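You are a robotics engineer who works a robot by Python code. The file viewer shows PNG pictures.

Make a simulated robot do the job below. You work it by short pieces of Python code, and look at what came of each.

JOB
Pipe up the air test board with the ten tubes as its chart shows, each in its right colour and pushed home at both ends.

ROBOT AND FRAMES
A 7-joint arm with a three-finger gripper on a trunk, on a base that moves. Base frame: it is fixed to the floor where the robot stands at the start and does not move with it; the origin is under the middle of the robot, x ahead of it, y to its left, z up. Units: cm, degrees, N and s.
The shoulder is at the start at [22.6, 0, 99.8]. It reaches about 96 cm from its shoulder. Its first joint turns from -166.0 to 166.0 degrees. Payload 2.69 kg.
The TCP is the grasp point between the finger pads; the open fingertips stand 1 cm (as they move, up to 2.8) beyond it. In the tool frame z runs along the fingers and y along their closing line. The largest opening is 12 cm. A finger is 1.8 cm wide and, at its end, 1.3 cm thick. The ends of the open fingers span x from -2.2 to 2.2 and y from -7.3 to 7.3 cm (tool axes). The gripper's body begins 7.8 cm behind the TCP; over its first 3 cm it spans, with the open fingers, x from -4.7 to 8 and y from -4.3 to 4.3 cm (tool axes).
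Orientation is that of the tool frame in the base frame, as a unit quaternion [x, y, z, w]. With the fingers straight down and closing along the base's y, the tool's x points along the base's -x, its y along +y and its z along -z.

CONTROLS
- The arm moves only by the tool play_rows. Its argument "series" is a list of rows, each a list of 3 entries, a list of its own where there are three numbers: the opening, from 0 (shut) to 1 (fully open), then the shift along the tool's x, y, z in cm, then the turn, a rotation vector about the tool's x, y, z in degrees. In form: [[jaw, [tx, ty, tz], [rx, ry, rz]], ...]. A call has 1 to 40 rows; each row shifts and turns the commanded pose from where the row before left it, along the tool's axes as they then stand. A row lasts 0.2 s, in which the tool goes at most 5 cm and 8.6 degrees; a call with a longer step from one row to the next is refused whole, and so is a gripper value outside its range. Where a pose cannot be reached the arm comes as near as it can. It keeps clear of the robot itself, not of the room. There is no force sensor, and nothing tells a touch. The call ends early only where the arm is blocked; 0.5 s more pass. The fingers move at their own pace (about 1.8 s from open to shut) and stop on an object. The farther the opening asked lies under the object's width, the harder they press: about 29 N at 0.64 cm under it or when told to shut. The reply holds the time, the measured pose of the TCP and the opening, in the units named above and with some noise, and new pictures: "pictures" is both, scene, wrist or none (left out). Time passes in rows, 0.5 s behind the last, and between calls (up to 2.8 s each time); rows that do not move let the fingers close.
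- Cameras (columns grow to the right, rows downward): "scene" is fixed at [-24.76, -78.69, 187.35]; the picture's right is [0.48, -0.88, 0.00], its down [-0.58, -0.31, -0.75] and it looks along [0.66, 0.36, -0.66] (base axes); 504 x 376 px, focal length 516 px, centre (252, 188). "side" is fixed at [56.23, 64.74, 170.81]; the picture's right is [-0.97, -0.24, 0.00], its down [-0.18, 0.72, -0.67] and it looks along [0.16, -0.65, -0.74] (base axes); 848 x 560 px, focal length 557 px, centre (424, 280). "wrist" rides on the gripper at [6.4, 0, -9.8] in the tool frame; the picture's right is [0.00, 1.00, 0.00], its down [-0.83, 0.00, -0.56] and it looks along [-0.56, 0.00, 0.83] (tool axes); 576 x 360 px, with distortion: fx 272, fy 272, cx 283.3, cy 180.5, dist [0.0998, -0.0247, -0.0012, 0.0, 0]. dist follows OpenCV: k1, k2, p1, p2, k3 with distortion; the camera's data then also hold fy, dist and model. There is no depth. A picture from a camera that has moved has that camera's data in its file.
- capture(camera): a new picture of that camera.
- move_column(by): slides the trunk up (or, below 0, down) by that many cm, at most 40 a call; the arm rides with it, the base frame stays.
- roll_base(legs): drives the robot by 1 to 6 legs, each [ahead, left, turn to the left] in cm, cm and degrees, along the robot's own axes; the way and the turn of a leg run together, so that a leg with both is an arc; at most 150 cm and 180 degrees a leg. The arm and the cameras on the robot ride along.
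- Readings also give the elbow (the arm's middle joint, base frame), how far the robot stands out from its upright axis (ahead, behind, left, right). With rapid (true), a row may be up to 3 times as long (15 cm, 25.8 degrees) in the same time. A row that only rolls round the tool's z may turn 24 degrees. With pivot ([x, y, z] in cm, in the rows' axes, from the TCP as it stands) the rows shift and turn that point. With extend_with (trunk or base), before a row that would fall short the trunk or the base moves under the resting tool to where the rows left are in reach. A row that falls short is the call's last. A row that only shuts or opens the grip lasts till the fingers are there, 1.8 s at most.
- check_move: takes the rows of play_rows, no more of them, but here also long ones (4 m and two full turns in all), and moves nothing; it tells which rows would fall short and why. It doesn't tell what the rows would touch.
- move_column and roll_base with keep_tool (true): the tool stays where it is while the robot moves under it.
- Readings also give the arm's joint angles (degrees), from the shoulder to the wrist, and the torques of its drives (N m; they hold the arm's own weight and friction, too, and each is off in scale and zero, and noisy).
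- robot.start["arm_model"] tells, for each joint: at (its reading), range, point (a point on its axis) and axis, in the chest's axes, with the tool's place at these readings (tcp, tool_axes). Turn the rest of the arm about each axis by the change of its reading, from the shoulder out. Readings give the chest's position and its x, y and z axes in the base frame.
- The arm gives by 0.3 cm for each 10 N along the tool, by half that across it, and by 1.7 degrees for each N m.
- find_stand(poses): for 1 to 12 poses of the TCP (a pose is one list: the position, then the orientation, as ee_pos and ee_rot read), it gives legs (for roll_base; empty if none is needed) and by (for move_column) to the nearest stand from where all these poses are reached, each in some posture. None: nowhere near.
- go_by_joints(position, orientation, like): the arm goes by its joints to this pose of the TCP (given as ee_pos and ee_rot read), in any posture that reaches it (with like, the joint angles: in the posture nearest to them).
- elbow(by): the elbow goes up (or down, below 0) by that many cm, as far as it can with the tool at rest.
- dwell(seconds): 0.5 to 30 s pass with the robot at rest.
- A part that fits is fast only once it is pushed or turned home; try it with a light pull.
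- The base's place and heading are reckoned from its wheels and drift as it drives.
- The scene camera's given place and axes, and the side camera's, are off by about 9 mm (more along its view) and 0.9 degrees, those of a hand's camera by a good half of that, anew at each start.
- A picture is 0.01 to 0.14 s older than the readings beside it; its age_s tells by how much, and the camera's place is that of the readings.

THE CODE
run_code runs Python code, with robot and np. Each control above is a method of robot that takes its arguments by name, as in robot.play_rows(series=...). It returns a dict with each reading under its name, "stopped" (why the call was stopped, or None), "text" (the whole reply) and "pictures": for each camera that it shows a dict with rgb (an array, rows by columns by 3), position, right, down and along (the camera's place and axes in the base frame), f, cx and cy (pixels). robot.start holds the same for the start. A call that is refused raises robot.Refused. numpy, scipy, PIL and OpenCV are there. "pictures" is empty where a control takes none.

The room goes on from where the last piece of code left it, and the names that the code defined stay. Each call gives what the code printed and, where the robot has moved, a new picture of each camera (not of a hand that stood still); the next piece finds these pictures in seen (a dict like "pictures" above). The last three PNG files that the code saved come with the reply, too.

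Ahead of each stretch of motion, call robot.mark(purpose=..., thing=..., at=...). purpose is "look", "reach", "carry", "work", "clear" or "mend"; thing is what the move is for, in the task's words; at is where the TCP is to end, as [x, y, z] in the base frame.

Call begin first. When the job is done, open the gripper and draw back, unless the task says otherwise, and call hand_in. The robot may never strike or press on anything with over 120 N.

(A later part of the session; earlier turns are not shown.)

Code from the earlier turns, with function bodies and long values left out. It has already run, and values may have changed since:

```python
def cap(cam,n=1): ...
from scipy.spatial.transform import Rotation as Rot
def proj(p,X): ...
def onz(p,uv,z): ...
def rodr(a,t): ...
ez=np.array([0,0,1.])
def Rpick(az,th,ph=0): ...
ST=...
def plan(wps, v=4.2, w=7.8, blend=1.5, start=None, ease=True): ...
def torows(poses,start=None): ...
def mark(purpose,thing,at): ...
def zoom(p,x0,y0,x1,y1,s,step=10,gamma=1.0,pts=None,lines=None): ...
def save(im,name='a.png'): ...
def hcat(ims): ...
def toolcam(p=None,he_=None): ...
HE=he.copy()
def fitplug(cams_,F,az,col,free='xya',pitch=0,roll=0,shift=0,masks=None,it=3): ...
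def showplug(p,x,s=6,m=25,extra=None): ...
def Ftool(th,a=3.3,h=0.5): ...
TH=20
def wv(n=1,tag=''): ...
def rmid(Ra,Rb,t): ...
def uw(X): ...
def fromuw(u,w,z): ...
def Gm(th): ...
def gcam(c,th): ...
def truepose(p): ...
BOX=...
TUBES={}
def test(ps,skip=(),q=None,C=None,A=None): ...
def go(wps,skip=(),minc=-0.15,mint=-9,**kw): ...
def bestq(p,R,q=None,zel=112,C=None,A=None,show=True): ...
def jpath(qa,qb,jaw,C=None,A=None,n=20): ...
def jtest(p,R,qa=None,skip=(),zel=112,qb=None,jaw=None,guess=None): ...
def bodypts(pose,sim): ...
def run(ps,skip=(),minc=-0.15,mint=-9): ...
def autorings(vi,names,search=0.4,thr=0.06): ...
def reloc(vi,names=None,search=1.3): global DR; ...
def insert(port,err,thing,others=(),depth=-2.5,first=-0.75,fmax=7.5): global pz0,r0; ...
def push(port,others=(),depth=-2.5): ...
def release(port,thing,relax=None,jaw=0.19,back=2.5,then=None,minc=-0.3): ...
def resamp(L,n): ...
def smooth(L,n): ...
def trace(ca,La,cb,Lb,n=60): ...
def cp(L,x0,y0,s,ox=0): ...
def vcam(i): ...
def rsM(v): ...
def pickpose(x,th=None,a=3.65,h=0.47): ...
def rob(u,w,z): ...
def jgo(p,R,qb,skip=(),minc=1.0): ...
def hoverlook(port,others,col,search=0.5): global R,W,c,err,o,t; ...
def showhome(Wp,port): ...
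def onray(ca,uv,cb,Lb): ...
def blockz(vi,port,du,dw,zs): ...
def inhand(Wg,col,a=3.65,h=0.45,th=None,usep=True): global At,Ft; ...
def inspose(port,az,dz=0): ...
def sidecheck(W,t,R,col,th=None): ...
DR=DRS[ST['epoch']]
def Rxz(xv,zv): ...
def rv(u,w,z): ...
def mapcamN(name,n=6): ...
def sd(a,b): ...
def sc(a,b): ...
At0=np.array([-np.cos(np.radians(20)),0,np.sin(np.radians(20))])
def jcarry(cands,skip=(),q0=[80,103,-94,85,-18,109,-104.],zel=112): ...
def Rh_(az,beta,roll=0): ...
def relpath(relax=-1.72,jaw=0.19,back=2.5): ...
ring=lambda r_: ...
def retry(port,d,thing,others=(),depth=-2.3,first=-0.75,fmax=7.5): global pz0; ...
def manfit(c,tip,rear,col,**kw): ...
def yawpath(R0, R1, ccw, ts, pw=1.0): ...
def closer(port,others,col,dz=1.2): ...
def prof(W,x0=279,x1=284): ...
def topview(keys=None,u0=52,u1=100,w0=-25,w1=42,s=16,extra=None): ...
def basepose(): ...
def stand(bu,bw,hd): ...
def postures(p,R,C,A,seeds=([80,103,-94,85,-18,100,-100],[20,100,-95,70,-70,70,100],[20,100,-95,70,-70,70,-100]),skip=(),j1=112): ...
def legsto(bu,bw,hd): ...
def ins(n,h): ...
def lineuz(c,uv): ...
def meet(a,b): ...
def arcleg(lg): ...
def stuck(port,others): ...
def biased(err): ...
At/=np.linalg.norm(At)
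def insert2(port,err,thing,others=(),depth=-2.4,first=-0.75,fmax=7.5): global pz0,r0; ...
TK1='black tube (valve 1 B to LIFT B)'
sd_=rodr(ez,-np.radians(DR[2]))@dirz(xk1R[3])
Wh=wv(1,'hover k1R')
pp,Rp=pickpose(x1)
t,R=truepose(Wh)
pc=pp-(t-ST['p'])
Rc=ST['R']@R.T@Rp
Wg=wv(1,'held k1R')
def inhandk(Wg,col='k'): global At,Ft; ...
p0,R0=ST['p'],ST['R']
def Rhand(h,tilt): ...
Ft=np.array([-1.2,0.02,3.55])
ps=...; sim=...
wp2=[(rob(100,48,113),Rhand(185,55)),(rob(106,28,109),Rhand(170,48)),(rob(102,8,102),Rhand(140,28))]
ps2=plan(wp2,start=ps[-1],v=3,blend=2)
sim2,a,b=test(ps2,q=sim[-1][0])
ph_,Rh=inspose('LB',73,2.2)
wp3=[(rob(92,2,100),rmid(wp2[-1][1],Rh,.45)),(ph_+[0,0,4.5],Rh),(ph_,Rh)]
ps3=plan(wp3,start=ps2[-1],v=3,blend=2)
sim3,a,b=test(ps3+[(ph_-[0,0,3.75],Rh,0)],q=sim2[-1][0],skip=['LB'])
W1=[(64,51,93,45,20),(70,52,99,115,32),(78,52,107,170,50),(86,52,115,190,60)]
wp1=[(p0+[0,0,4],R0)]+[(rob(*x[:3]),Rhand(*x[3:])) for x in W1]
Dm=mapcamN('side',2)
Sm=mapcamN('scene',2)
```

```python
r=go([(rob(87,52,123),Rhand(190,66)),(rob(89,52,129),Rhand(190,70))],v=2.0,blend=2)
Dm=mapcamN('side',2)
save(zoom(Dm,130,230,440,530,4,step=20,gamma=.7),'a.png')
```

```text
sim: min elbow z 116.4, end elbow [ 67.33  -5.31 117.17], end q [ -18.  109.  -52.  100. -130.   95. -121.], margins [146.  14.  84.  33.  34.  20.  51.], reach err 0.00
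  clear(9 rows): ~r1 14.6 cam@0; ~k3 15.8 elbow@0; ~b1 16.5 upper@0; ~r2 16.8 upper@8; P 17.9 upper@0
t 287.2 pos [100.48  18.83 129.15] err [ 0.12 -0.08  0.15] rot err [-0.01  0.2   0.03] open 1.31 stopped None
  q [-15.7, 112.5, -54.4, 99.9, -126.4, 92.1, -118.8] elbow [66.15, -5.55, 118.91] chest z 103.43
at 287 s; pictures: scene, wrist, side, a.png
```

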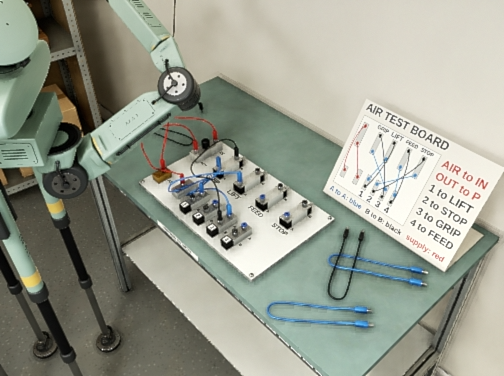

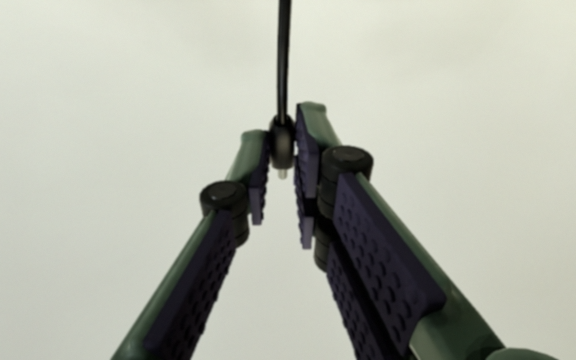

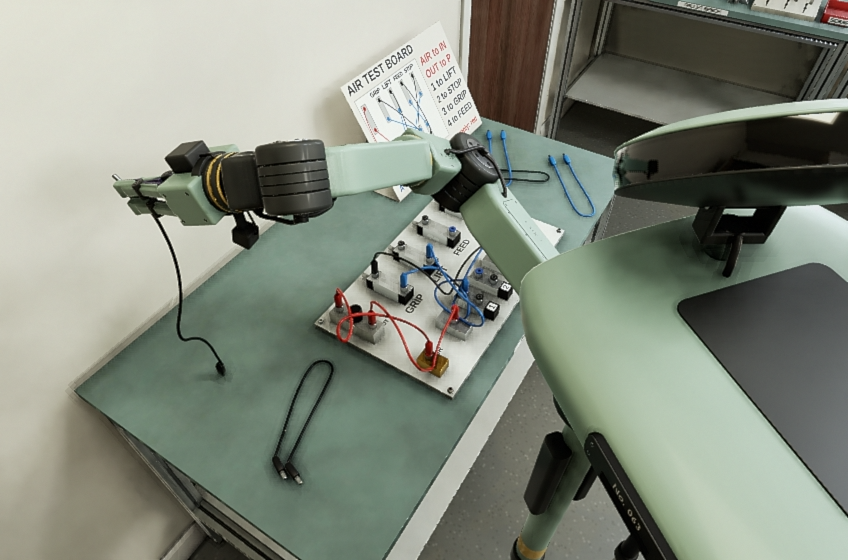

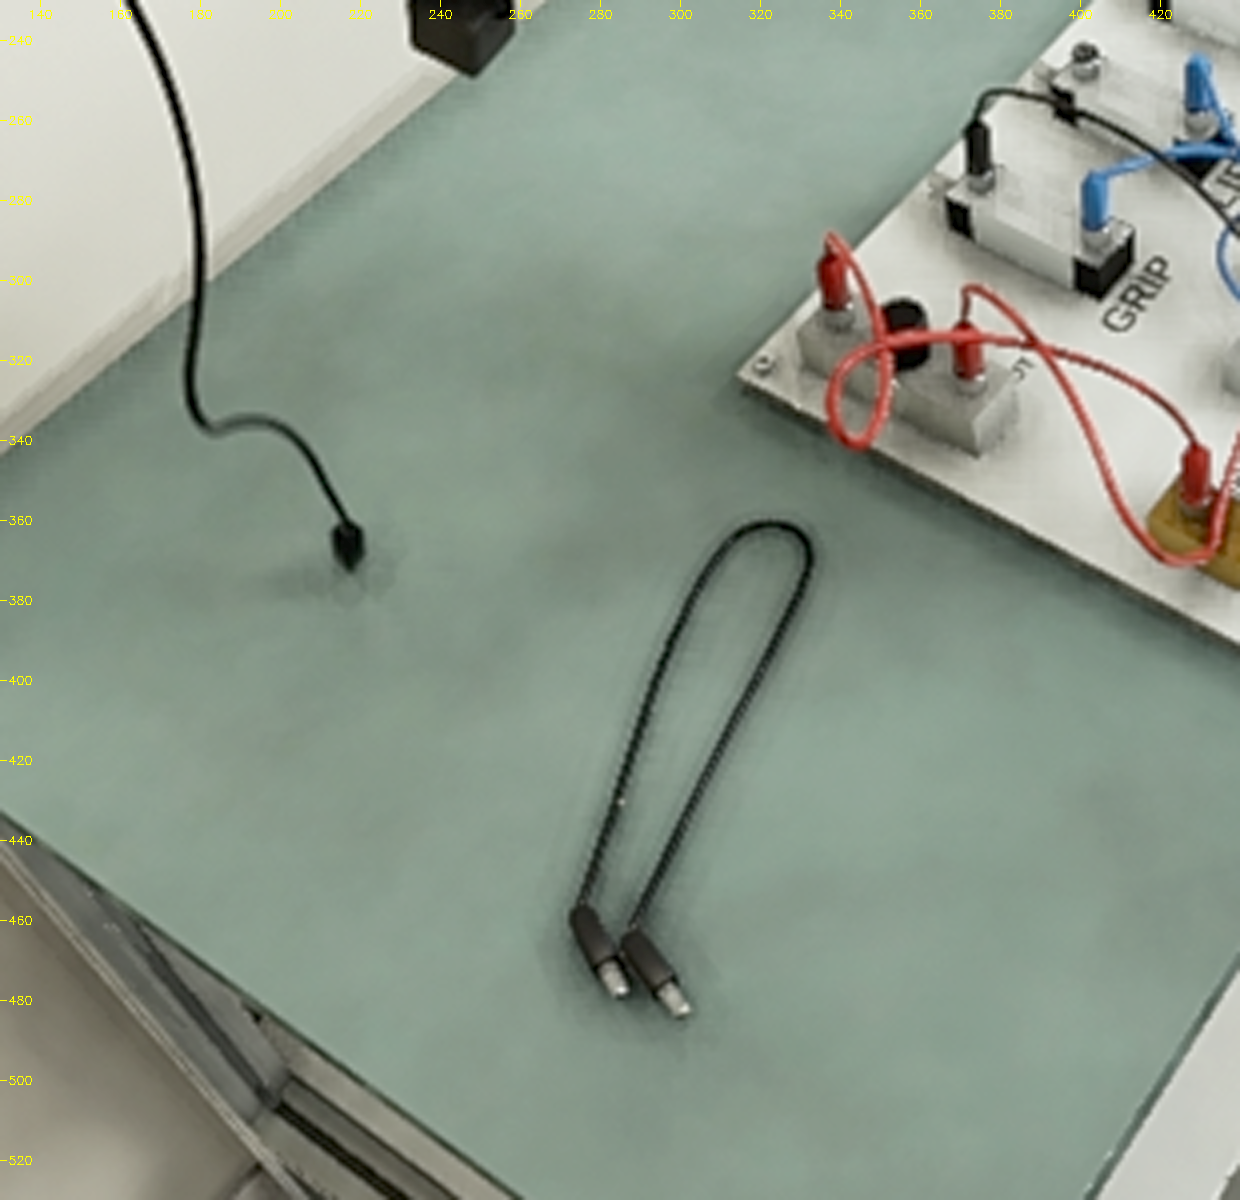

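```python
def Ru(az,be,ro): return Rh_(az-18.69-DR[2],be,ro)
print(Rot.from_matrix(Ru(10,20,-180).T@ST['R']).magnitude())
ph_,Rh=inspose('LB',73,2.2)
WP=[(97,48,131,10,20,-180),(102,37,130.5,8,20,-178),(101,27,126.5,5,22,-165),(99,17,120,10,28,-135),(96,9,112,25,34,-100),(90,4,103,58,32,-48)]
wp=[(rob(*x[:3]),Ru(*x[3:])) for x in WP]+[(ph_+[0,0,4.5],Rh),(ph_,Rh)]
ps=plan(wp,v=2.8,blend=2); sim,a,b=test(ps+[(ph_-[0,0,3.75],Rh,0)],skip=['LB']); print([s[0].round(0).tolist() for s in sim[::5]])
print({k:v for k,v in b.items() if (v[1] in('forearm','elbow','upper','wrist') and v[0]<10) or k=='chart'})
```

```text
3.791058496828124e-16
  sim: min elbow z 92.8, end elbow [ 45.84 -20.09  94.02], end q [ 27.  73. -65.  55. -47. 111. -88.], margins [137.  13.  82.  48.  33.   0.  33.], reach err 0.00
  clear(36 rows): 3B -1.0 elbow@22; ~k3 -1.0 elbow@20; c2 0.0 plug@35; coil3 0.3 elbow@24; v3 0.8 elbow@25
[[-17.0, 111.0, -54.0, 99.0, -128.0, 92.0, -121.0], [-13.0, 105.0, -49.0, 87.0, -131.0, 84.0, -136.0], [-2.0, 97.0, -44.0, 90.0, -130.0, 83.0, -134.0], [6.0, 84.0, -35.0, 95.0, -124.0, 87.0, -120.0], [11.0, 72.0, -26.0, 90.0, -110.0, 95.0, -108.0], [17.0, 68.0, -25.0, 75.0, -89.0, 105.0, -96.0], [22.0, 72.0, -42.0, 59.0, -61.0, 115.0, -80.0], [27.0, 73.0, -65.0, 55.0, -47.0, 111.0, -88.0]]
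{'3B': (-1.0, 'elbow', 22), '~k3': (-1.0, 'elbow', 20), 'coil3': (0.3, 'elbow', 24), 'v3': (0.8, 'elbow', 25), 'coil4': (1.6, 'elbow', 25), 'coil2': (1.7, 'elbow', 24), '3A': (1.7, 'elbow', 21), 'v4': (1.9, 'elbow', 25), 'v2': (2.0, 'elbow', 24), '~b2': (2.0, 'elbow', 19), '2B': (2.8, 'elbow', 22), '4B': (3.1, 'forearm', 35), 'table': (3.9, 'elbow', 25), '4A': (3.9, 'forearm', 35), '2A': (4.8, 'elbow', 21), 'SA': (5.2, 'forearm', 35), 'coil1': (6.0, 'elbow', 22), 'v1': (6.2, 'elbow', 23), '1A': (6.9, 'elbow', 19), '1B': (6.9, 'elbow', 21), 'chart': (10.3, 'body', 35)}
at 287 s; pictures: none, as the robot has not moved
```

```python
WP=[(97,48,131,10,20,-180),(103,38,130.5,8,20,-180),(102,27,126.5,5,22,-180)]
wp=[(rob(*x[:3]),Ru(*x[3:])) for x in WP]; ps=plan(wp,v=2.8,blend=2); sim,a,b=test(ps)
for du,dw,dz,az in((3,-2,13,66),(5,-2,14,60)):
    pi_,Ri=inspose('LB',az,dz); pi_=pi_+rv(du,dw,0)
    qb=bestq(pi_,Ri,np.array([35,100,-94,60,-18,100,-104.]),zel=113); jtest(pi_,Ri,qa=sim[-1][0],qb=qb)
    pj,sj=jpath(sim[-1][0],qb,0,n=7); print('exit dir',[uw(-(x[1]@At)).round(1).tolist() for x in pj])
    test(plan([(ph_+[0,0,4],Rh),(ph_,Rh),(ph_-[0,0,3.75],Rh)],start=(pi_,Ri,0)),skip=['LB'],q=qb)
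```

```text
sim: min elbow z 109.9, end elbow [ 60.06 -15.25 109.93], end q [   1.   96.  -46.   90. -128.   80. -146.], margins [147.  13.  93.  48.  33.  23.  26.], reach err 0.00
  clear(14 rows): ~k3 9.0 elbow@13; wall 9.5 plug@8; ~b2 11.3 elbow@13; ~b1 13.4 upper@13; 3B 13.5 elbow@13
  bestq [  26.  105. -106.   47.    1.  104.  -97.] [ 46.44 -20.24 111.89]
  joint path uwz [[102.0, 24.0, 119.0], [100.0, 21.0, 109.0], [96.0, 18.0, 103.0], [93.0, 15.0, 100.0], [89.0, 11.0, 99.0], [87.0, 7.0, 101.0], [85.0, 1.0, 104.0]]
  sim: min elbow z 110.1, end elbow [ 46.44 -20.24 111.89], end q [  26.  105. -106.   47.    1.  104.  -97.], margins [138.  19.  41.  45.  43.  11.  29.], reach err 0.00
  clear(20 rows): ~k3 7.5 tip@13; GB 7.9 tip@12; wall 9.7 plug@1; LB 10.4 plug@15; c1 10.6 plug@13
exit dir [[-0.9, 0.1, -0.4], [-1.0, 0.3, -0.1], [-0.9, 0.4, 0.3], [-0.7, 0.4, 0.6], [-0.4, 0.4, 0.8], [-0.2, 0.2, 1.0], [-0.0, 0.0, 1.0]]
  sim: min elbow z 105.6, end elbow [ 45.62 -21.31 105.63], end q [  28.   96. -112.   55.   -6.  101. -109.], margins [136.  20.  35.  47. 158.  11.  63.], reach err 0.00
  clear(6 rows): c2 0.0 plug@5; FB 2.2 box@5; c3 2.7 box@5; board 2.8 plug@5; SB 3.0 box@5
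  bestq [  28.  105. -102.   50.   -2.   97.  -92.] [ 45.29 -20.44 111.81]
  joint path uwz [[102.0, 24.0, 120.0], [100.0, 21.0, 111.0], [97.0, 18.0, 105.0], [94.0, 15.0, 101.0], [91.0, 12.0, 101.0], [89.0, 7.0, 102.0], [87.0, 1.0, 105.0]]
  sim: min elbow z 110.1, end elbow [ 45.29 -20.44 111.81], end q [  28.  105. -102.   50.   -2.   97.  -92.], margins [136.  19.  45.  48.  43.  18.  29.], reach err 0.00
  clear(20 rows): ~k3 9.2 elbow@0; wall 9.7 plug@1; GB 9.8 tip@13; ~b2 11.4 elbow@0; LB 12.4 plug@16
exit dir [[-0.9, 0.1, -0.5], [-1.0, 0.3, -0.1], [-0.9, 0.4, 0.3], [-0.7, 0.5, 0.6], [-0.4, 0.4, 0.8], [-0.2, 0.2, 1.0], [-0.0, 0.0, 1.0]]
  sim: min elbow z 104.7, end elbow [ 45.29 -21.41 104.69], end q [  28.   94. -108.   55.  -10.  101. -108.], margins [135.  20.  39.  49. 154.  12.  64.], reach err 0.00
  clear(6 rows): c2 0.0 plug@5; FB 2.2 box@5; c3 2.7 box@5; board 2.8 plug@5; SB 3.0 box@5
at 287 s; pictures: none, as the robot has not moved
```

```python
W2=[(98,51,131,190,70),(105,44,130,185,70),(106,33,125.5,180,66),(105,22,117,170,56),(103,11,108,155,42),(100,2,101,135,22)]
wp=[(rob(*x[:3]),Rhand(*x[3:])) for x in W2]; wp+=[(rob(92,-1,100),rmid(wp[-1][1],Rh,.45)),(ph_+[0,0,4.5],Rh),(ph_,Rh)]
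ph_,Rh=inspose('LB',68,2.2); wp[-2:]=[(ph_+[0,0,4.5],Rh),(ph_,Rh)]
ps=plan(wp,v=2.8,blend=2); sim,a,b=test(ps+[(ph_-[0,0,3.75],Rh,0)],skip=['LB']); print([s[0].round(0).tolist() for s in sim[::5]])
print({k:v for k,v in b.items() if (v[1] in('forearm','elbow','upper','wrist') and v[0]<10) or k in('chart','wall')})
```

```text
sim: min elbow z 97.6, end elbow [ 41.89 -21.25  97.55], end q [ 34.  80. -82.  61. -33.  99. -92.], margins [130.  13.  65.  31.  28.   0.  33.], reach err 0.00
  clear(43 rows): c2 0.0 plug@42; FB 2.2 box@42; c3 2.6 box@42; board 2.8 plug@42; FA 3.0 body@42
[[-17.0, 111.0, -54.0, 98.0, -129.0, 92.0, -121.0], [-21.0, 107.0, -53.0, 79.0, -135.0, 83.0, -135.0], [-11.0, 101.0, -52.0, 79.0, -135.0, 82.0, -139.0], [-2.0, 95.0, -53.0, 84.0, -133.0, 88.0, -138.0], [5.0, 91.0, -55.0, 82.0, -132.0, 96.0, -135.0], [6.0, 92.0, -59.0, 63.0, -123.0, 105.0, -129.0], [8.0, 97.0, -59.0, 39.0, -95.0, 114.0, -125.0], [20.0, 94.0, -74.0, 44.0, -49.0, 113.0, -102.0], [34.0, 83.0, -79.0, 62.0, -31.0, 101.0, -88.0]]
{'~k3': (5.2, 'elbow', 22), 'wall': (6.2, 'plug', 11), 'coil4': (7.1, 'forearm', 42), '4B': (7.1, 'forearm', 42), '~b2': (7.3, 'elbow', 21), 'v4': (7.6, 'forearm', 42), '4A': (7.9, 'forearm', 42), 'chart': (8.1, 'plug', 26), 'coil3': (8.5, 'elbow', 42), '3B': (8.6, 'forearm', 42), 'v3': (8.7, 'elbow', 42), '3A': (9.2, 'elbow', 22)}
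at 287 s; pictures: none, as the robot has not moved
```

```python
r=go(wp[:6],v=2.8,blend=2)
Dm=mapcamN('side',2); Sm=mapcamN('scene',2)
save(hcat([zoom(Dm,180,130,420,360,4,step=20,gamma=.7),zoom(Sm,200,70,340,190,5,step=20,gamma=.8)]),'a.png')
```

```text
sim: min elbow z 105.7, end elbow [ 57.97 -16.99 107.2 ], end q [   6.   93.  -61.   62. -121.  104. -128.], margins [143.  13.  86.  49.  28.  10.  33.], reach err 0.00
  clear(28 rows): ~k3 5.1 elbow@22; wall 6.2 plug@11; ~b2 7.3 elbow@22; chart 8.0 plug@27; 3B 8.8 elbow@22
t 296.3 pos [ 93.34 -31.78 101.15] err [-0.26  0.06  0.15] rot err [-0.09  0.18  0.  ] open 1.31 stopped None
  q [7.1, 93.4, -62.1, 62.4, -120.0, 103.9, -127.6] elbow [57.74, -17.18, 107.58] chest z 103.86
at 296 s; pictures: scene, wrist, side, a.png
```

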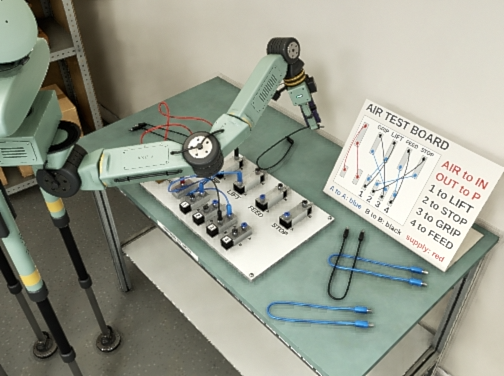

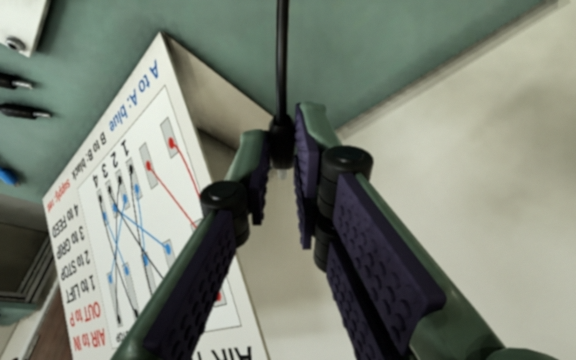

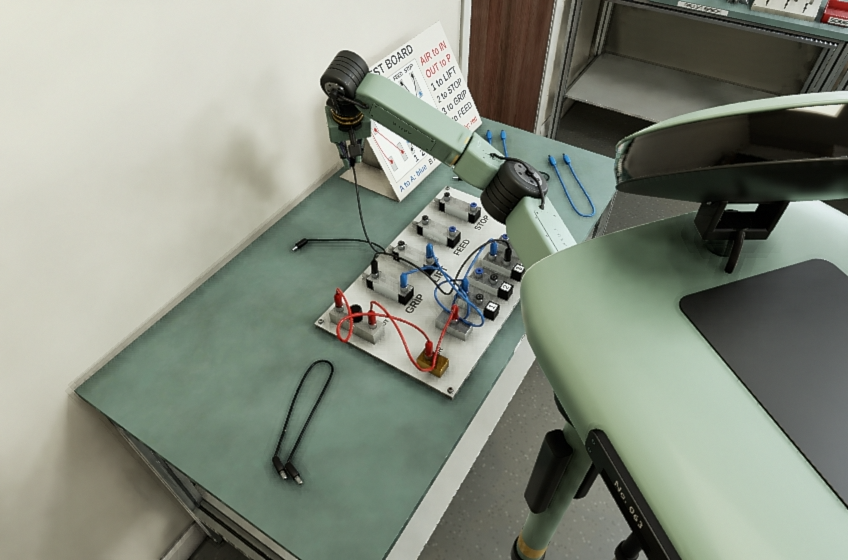

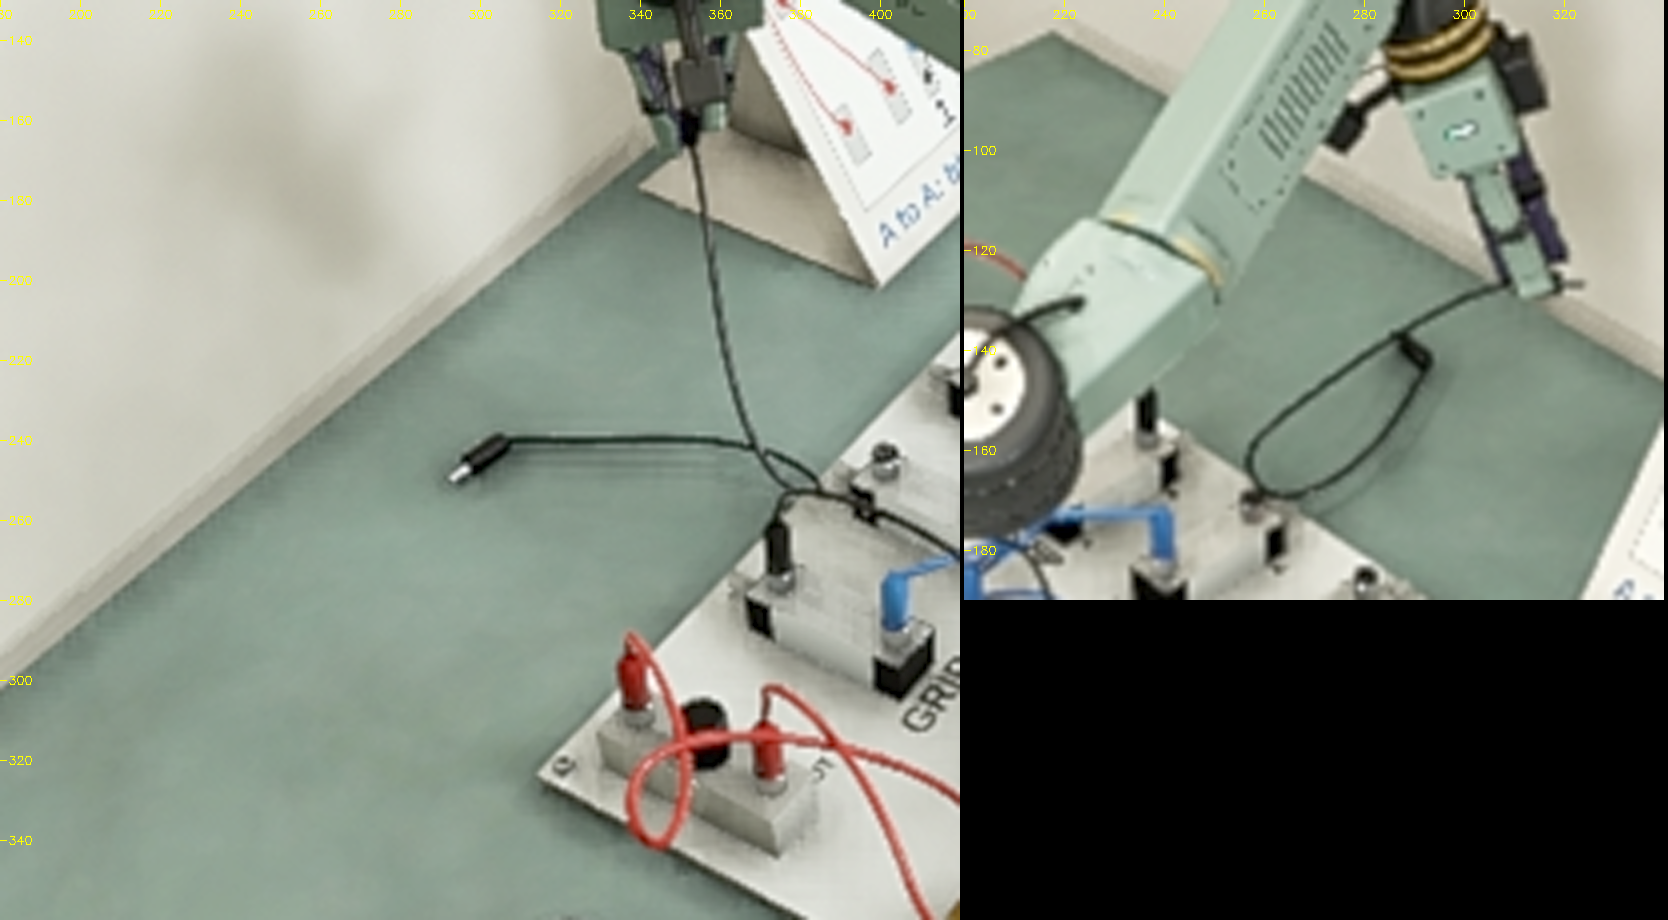

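```python
r=go([(rob(93,-1,102),rmid(wp[5][1],Rh,.45)),(ph_+[0,0,6],Rh),(ph_,Rh)],v=2.8,blend=2)
hoverlook('LB',['FB','FA','2A'],'k')
```

```text
sim: min elbow z 99.6, end elbow [ 41.84 -21.39  99.65], end q [ 34.  82. -81.  62. -30. 100. -89.], margins [130.  23.  66.  25.  47.   0.  45.], reach err 0.00
  clear(17 rows): LB 2.2 plug@16; c2 3.8 plug@16; LA 4.5 tip@16; FB 5.0 box@16; ~b1 5.1 tip@16
t 300.8 pos [ 78.93 -23.28  93.54] err [-0.12  0.05  0.02] rot err [-0.29  0.3   0.06] open 1.31 stopped None
  q [32.2, 75.8, -69.0, 62.0, -41.0, 104.3, -83.2] elbow [42.72, -20.9, 96.08] chest z 103.89
  view 87 over LB cam-cmd [-0.13 -0.19  0.12] [-0.21  0.2   0.06]
  ring LB [282.96 195.53] 0.033  ring FB [304.39 371.92] 0.785  ring FA [117.42 327.32] 0.295  ring 2A [-29.9  254.17] 0.552
  pnp [ 0.03 -0.    0.01  0.   -0.01 -0.  ] 0.01 tip-port (u,w,z) [-0.03 -0.23  2.31] axis [-0. -0. -1.]
at 301 s; pictures: scene, wrist, side, a.png
```

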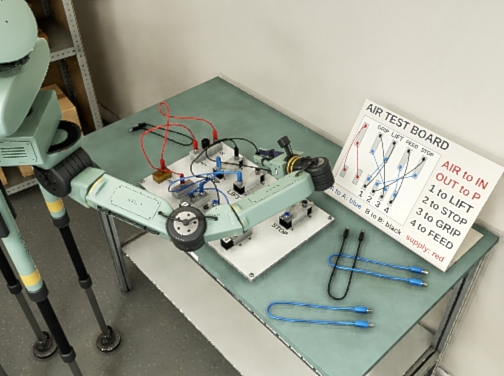

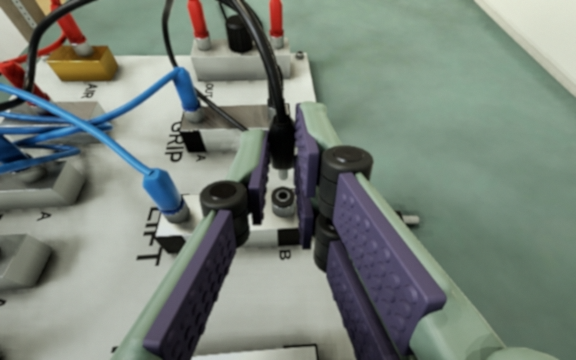

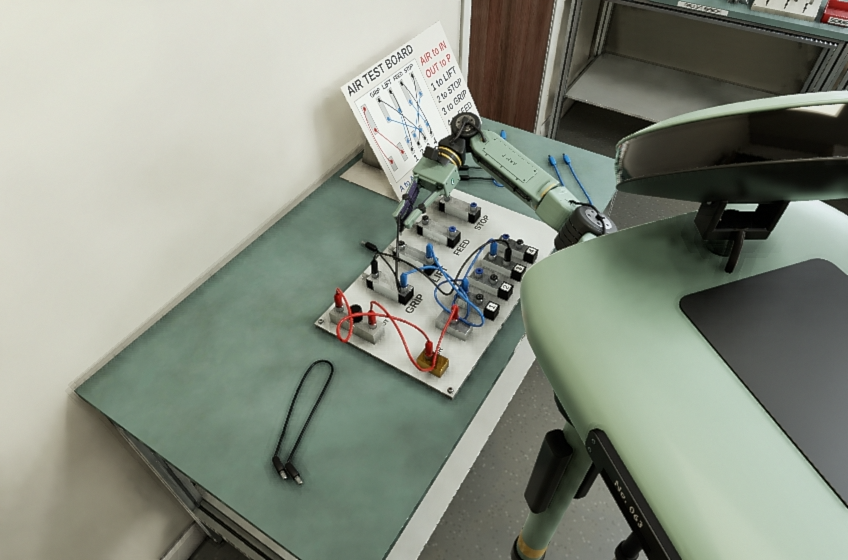

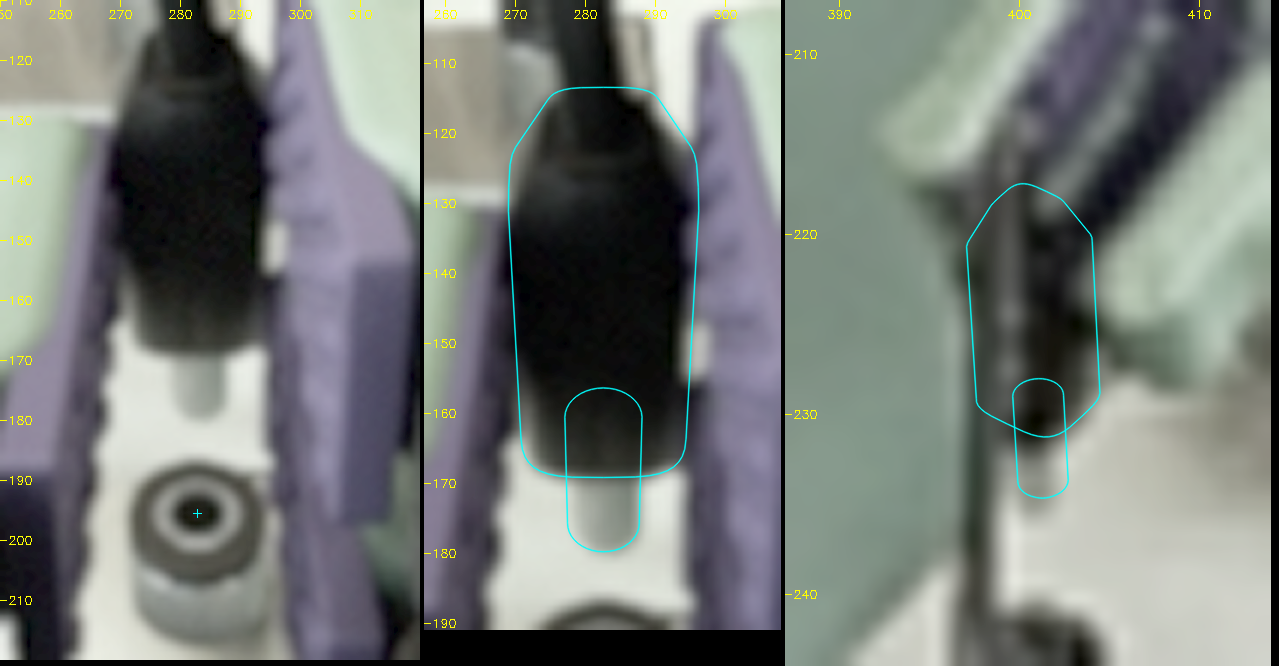

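```python
Dm=mapcamN('side',5); Sm=mapcamN('scene',5)
save(hcat([zoom(Dm,345,205,445,305,9,step=10,gamma=.7),zoom(Sm,200,125,290,195,9,step=10,gamma=.8)]),'a.png')
for z in (82.55,83.7,85): print([uw(onz(Dm,np.array(q_,float),z)).round(1).tolist() for q_ in [(360.5,241.5),(378,250)]])
```

```text
[[94.8, 8.3, 82.6], [89.8, 8.5, 82.6]]
[[94.0, 9.2, 83.7], [89.0, 9.4, 83.7]]
[[93.1, 10.3, 85.0], [88.2, 10.5, 85.0]]
at 301 s; pictures: a.png
```

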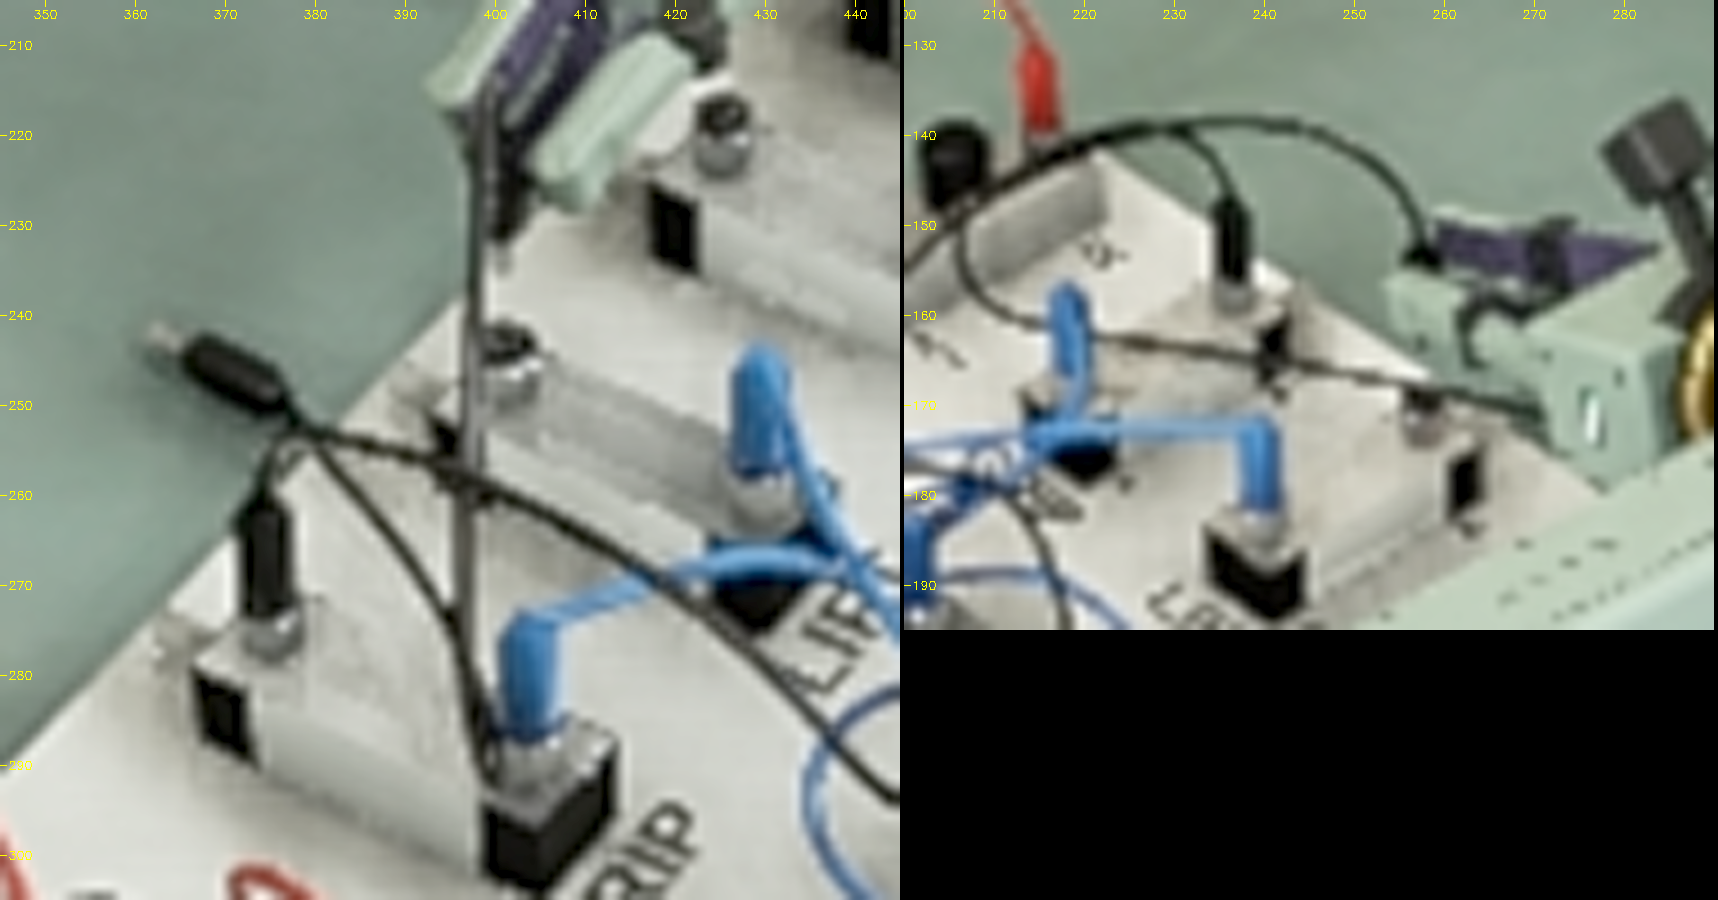

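```python
import inspect
cs=mapcamN('side',6)
save(zoom(cs,200,150,620,520,2.4,step=20),'a.png')
```

```text
at 301 s; pictures: a.png
```

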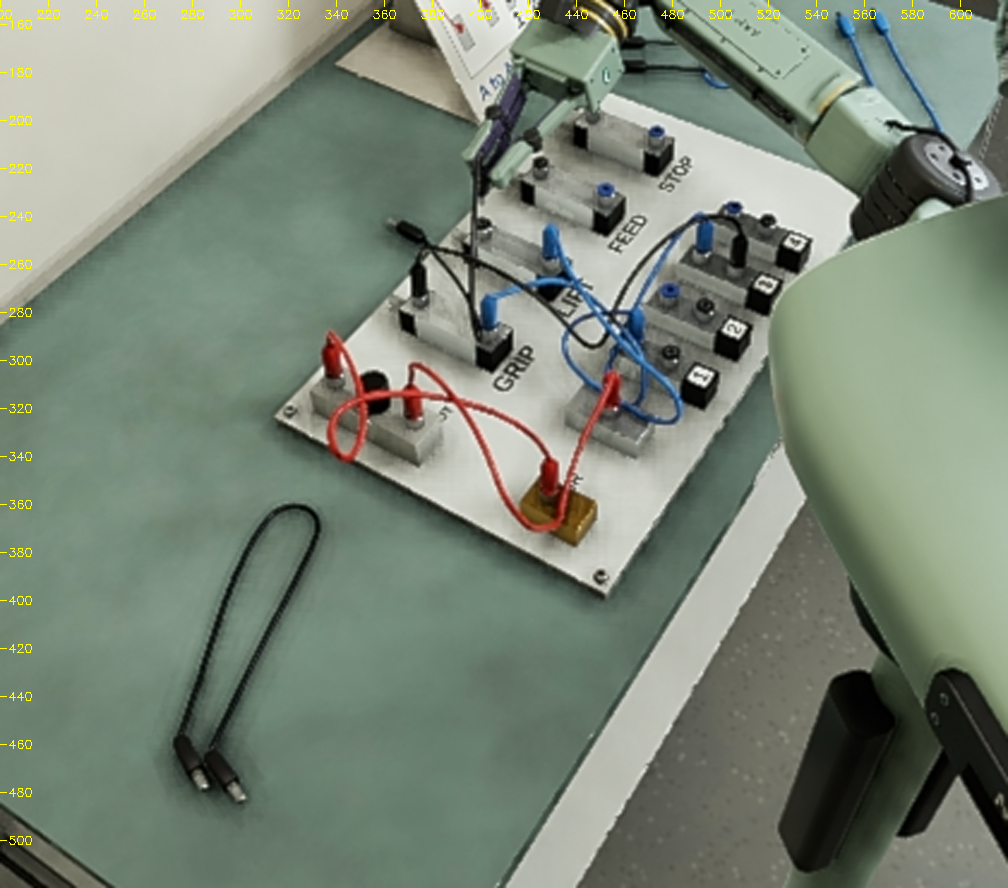

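```python
print(BOX)
sc_=mapcamN('scene',8)
u=proj(sc_,[fromuw(85,10,88)])[0]; print(u)
Wn=cap('wrist',3)
save(hcat([zoom(cs,350,200,450,320,7,gamma=.8),zoom(sc_,u[0]-45,u[1]-50,u[0]+45,u[1]+45,8,gamma=.8)]),'a.png')
save(zoom(Wn,0,0,576,360,2.2,step=40,gamma=.7),'b.png')
```

```text
{'table': (51.6, 116.5, -55, 68, 78, 81.95), 'wall': (117, 130, -100, 100, 0, 250), 'board': (56, 88.5, -19.5, 33.6, 82, 83.1), 'Pblk': (60, 67, 17.3, 21, 83, 85.4270087023301), 'AIRblk': (59.8, 64.8, 27.3, 30.5, 83, 85.44912705516212), 'reg': (73.8, 86.4, 27.3, 30.4, 83, 86.04671330278487), 'v1': (57, 67.2, 10.515160159010374, 13.715160159010374, 83, 85.4270087023301), 'c1': (74.6, 85.6, 16.13681002266284, 19.13681002266284, 83, 85.84838596213795), 'v2': (57, 67.2, 4.271246334107715, 7.471246334107715, 83, 85.4270087023301), 'c2': (74.6, 85.6, 6.2902492284270135, 9.290249228427014, 83, 85.84838596213795), 'v3': (57, 67.2, -1.9726674907949442, 1.227332509205056, 83, 85.4270087023301), 'c3': (74.6, 85.6, -3.5563115658088122, -0.5563115658088122, 83, 85.84838596213795), 'v4': (57, 67.2, -8.216581315697603, -5.016581315697604, 83, 85.4270087023301), 'c4': (74.6, 85.6, -13.402872360044636, -10.402872360044636, 83, 85.84838596213795), 'coil1': (57.5, 60.5, 10.791342151826386, 13.591342151826387, 83, 86.1), 'coil2': (57.5, 60.5, 4.543824319710319, 7.343824319710318, 83, 86.1), 'coil3': (57.5, 60.5, -1.7036935124057488, 1.096306487594251, 83, 86.1), 'coil4': (57.5, 60.5, -7.951211344521818, -5.151211344521817, 83, 86.1)}
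[256.53 163.18]
at 301 s; pictures: a.png, b.png
```

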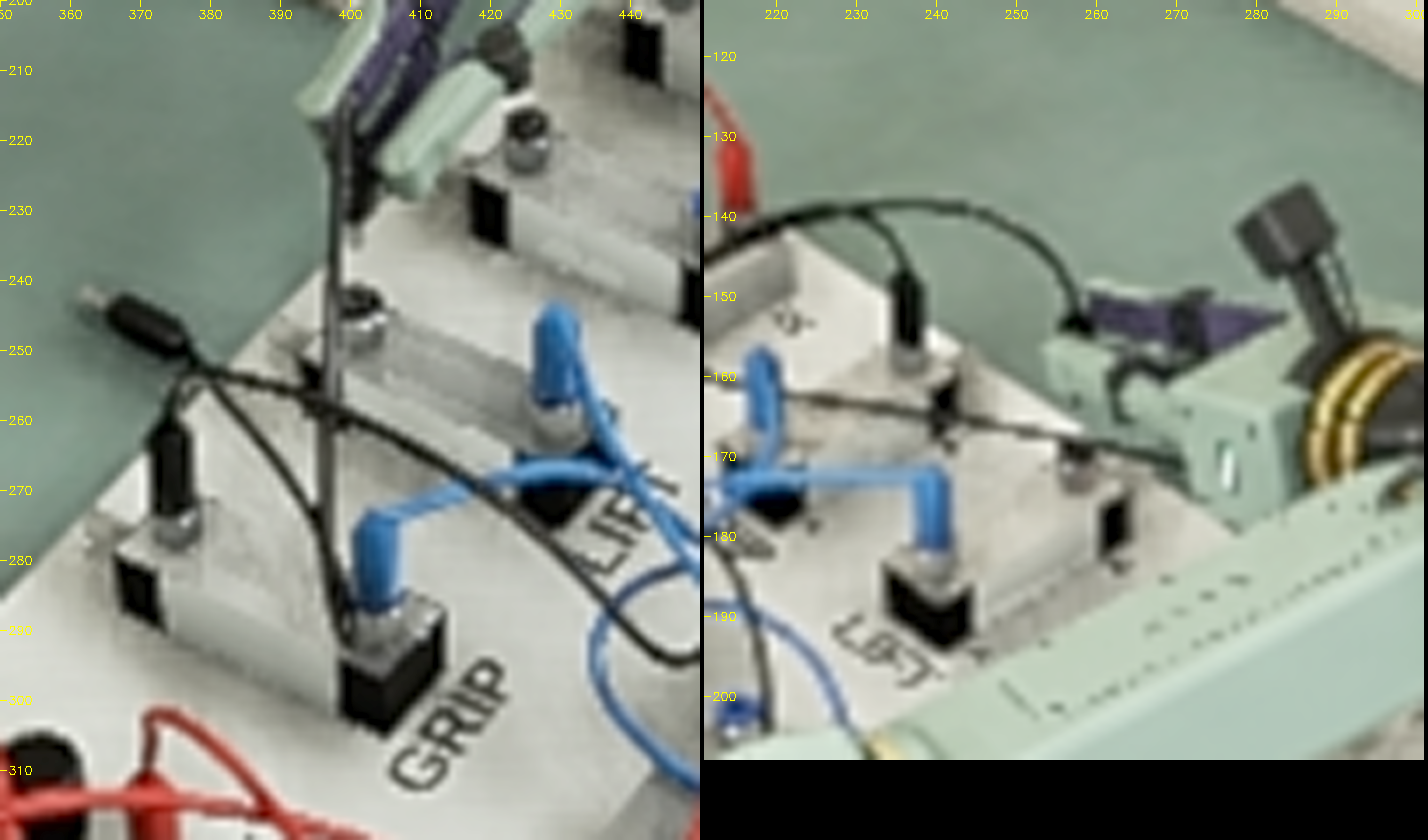

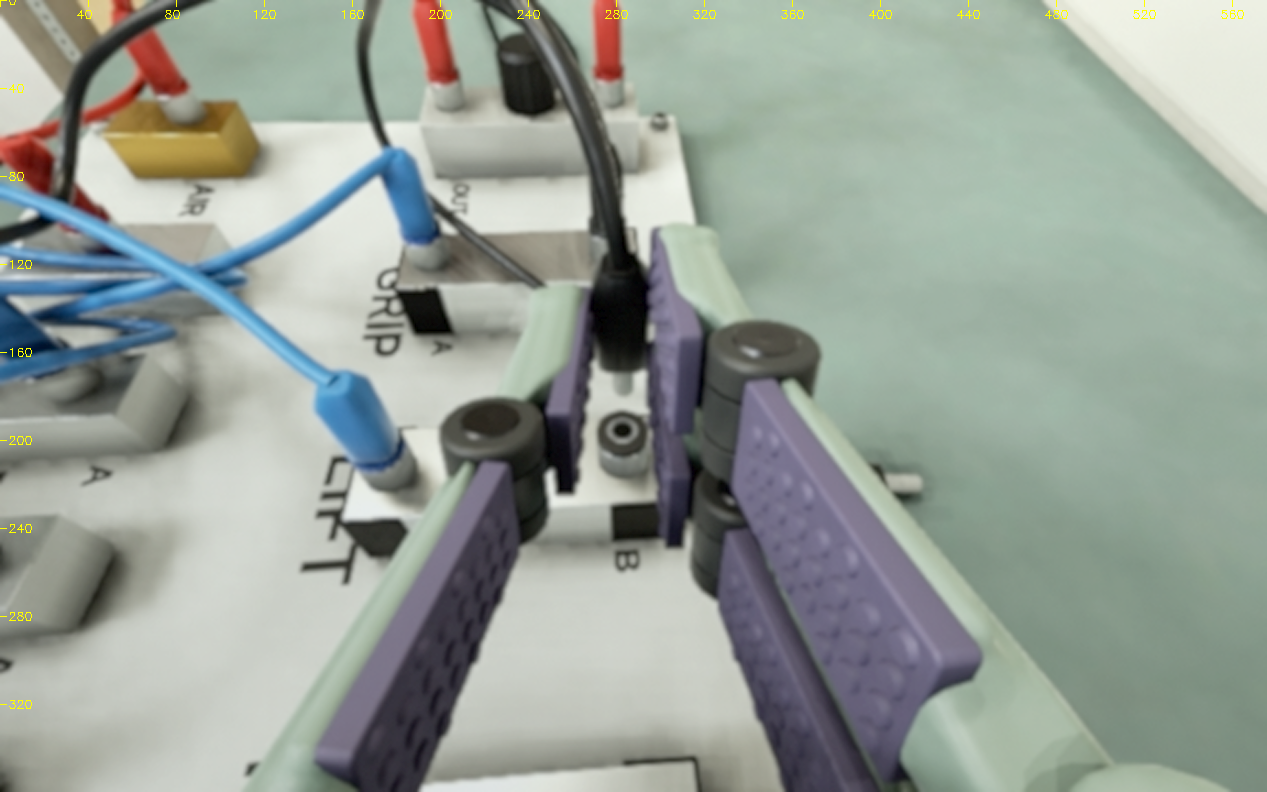

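```python
print({k:np.linalg.norm(np.diff(T,axis=0),axis=1).sum().round(1) for k,T in TUBES.items()})
print(TUBES['k3'][::4].round(1))
cs=mapcamN('side',12); sc_=mapcamN('scene',12)
save(hcat([zoom(cs,365,235,415,300,14,gamma=.6,step=5),zoom(sc_,180,125,275,185,9,gamma=.7)]),'a.png')
save(zoom(Wn,140,0,320,140,7,step=10,gamma=.5),'b.png')
```

```text
{'r1': np.float64(42.4), 'r2': np.float64(43.0), 'b2': np.float64(43.3), 'k3': np.float64(41.3), 'b1': np.float64(40.0)}
[[83.6 17.8 90.5]
 [81.4 17.1 93.5]
 [77.9 16.7 94.6]
 [74.2 16.5 94.7]
 [70.4 16.5 94.1]
 [66.9 16.6 92.6]
 [66.1 14.8 90.7]
 [66.7 11.5 92.1]
 [66.6  8.1 93.4]
 [65.7  4.5 93.9]
 [63.6  1.4 93. ]
 [62.  -0.2 90. ]]
at 301 s; pictures: a.png, b.png
```

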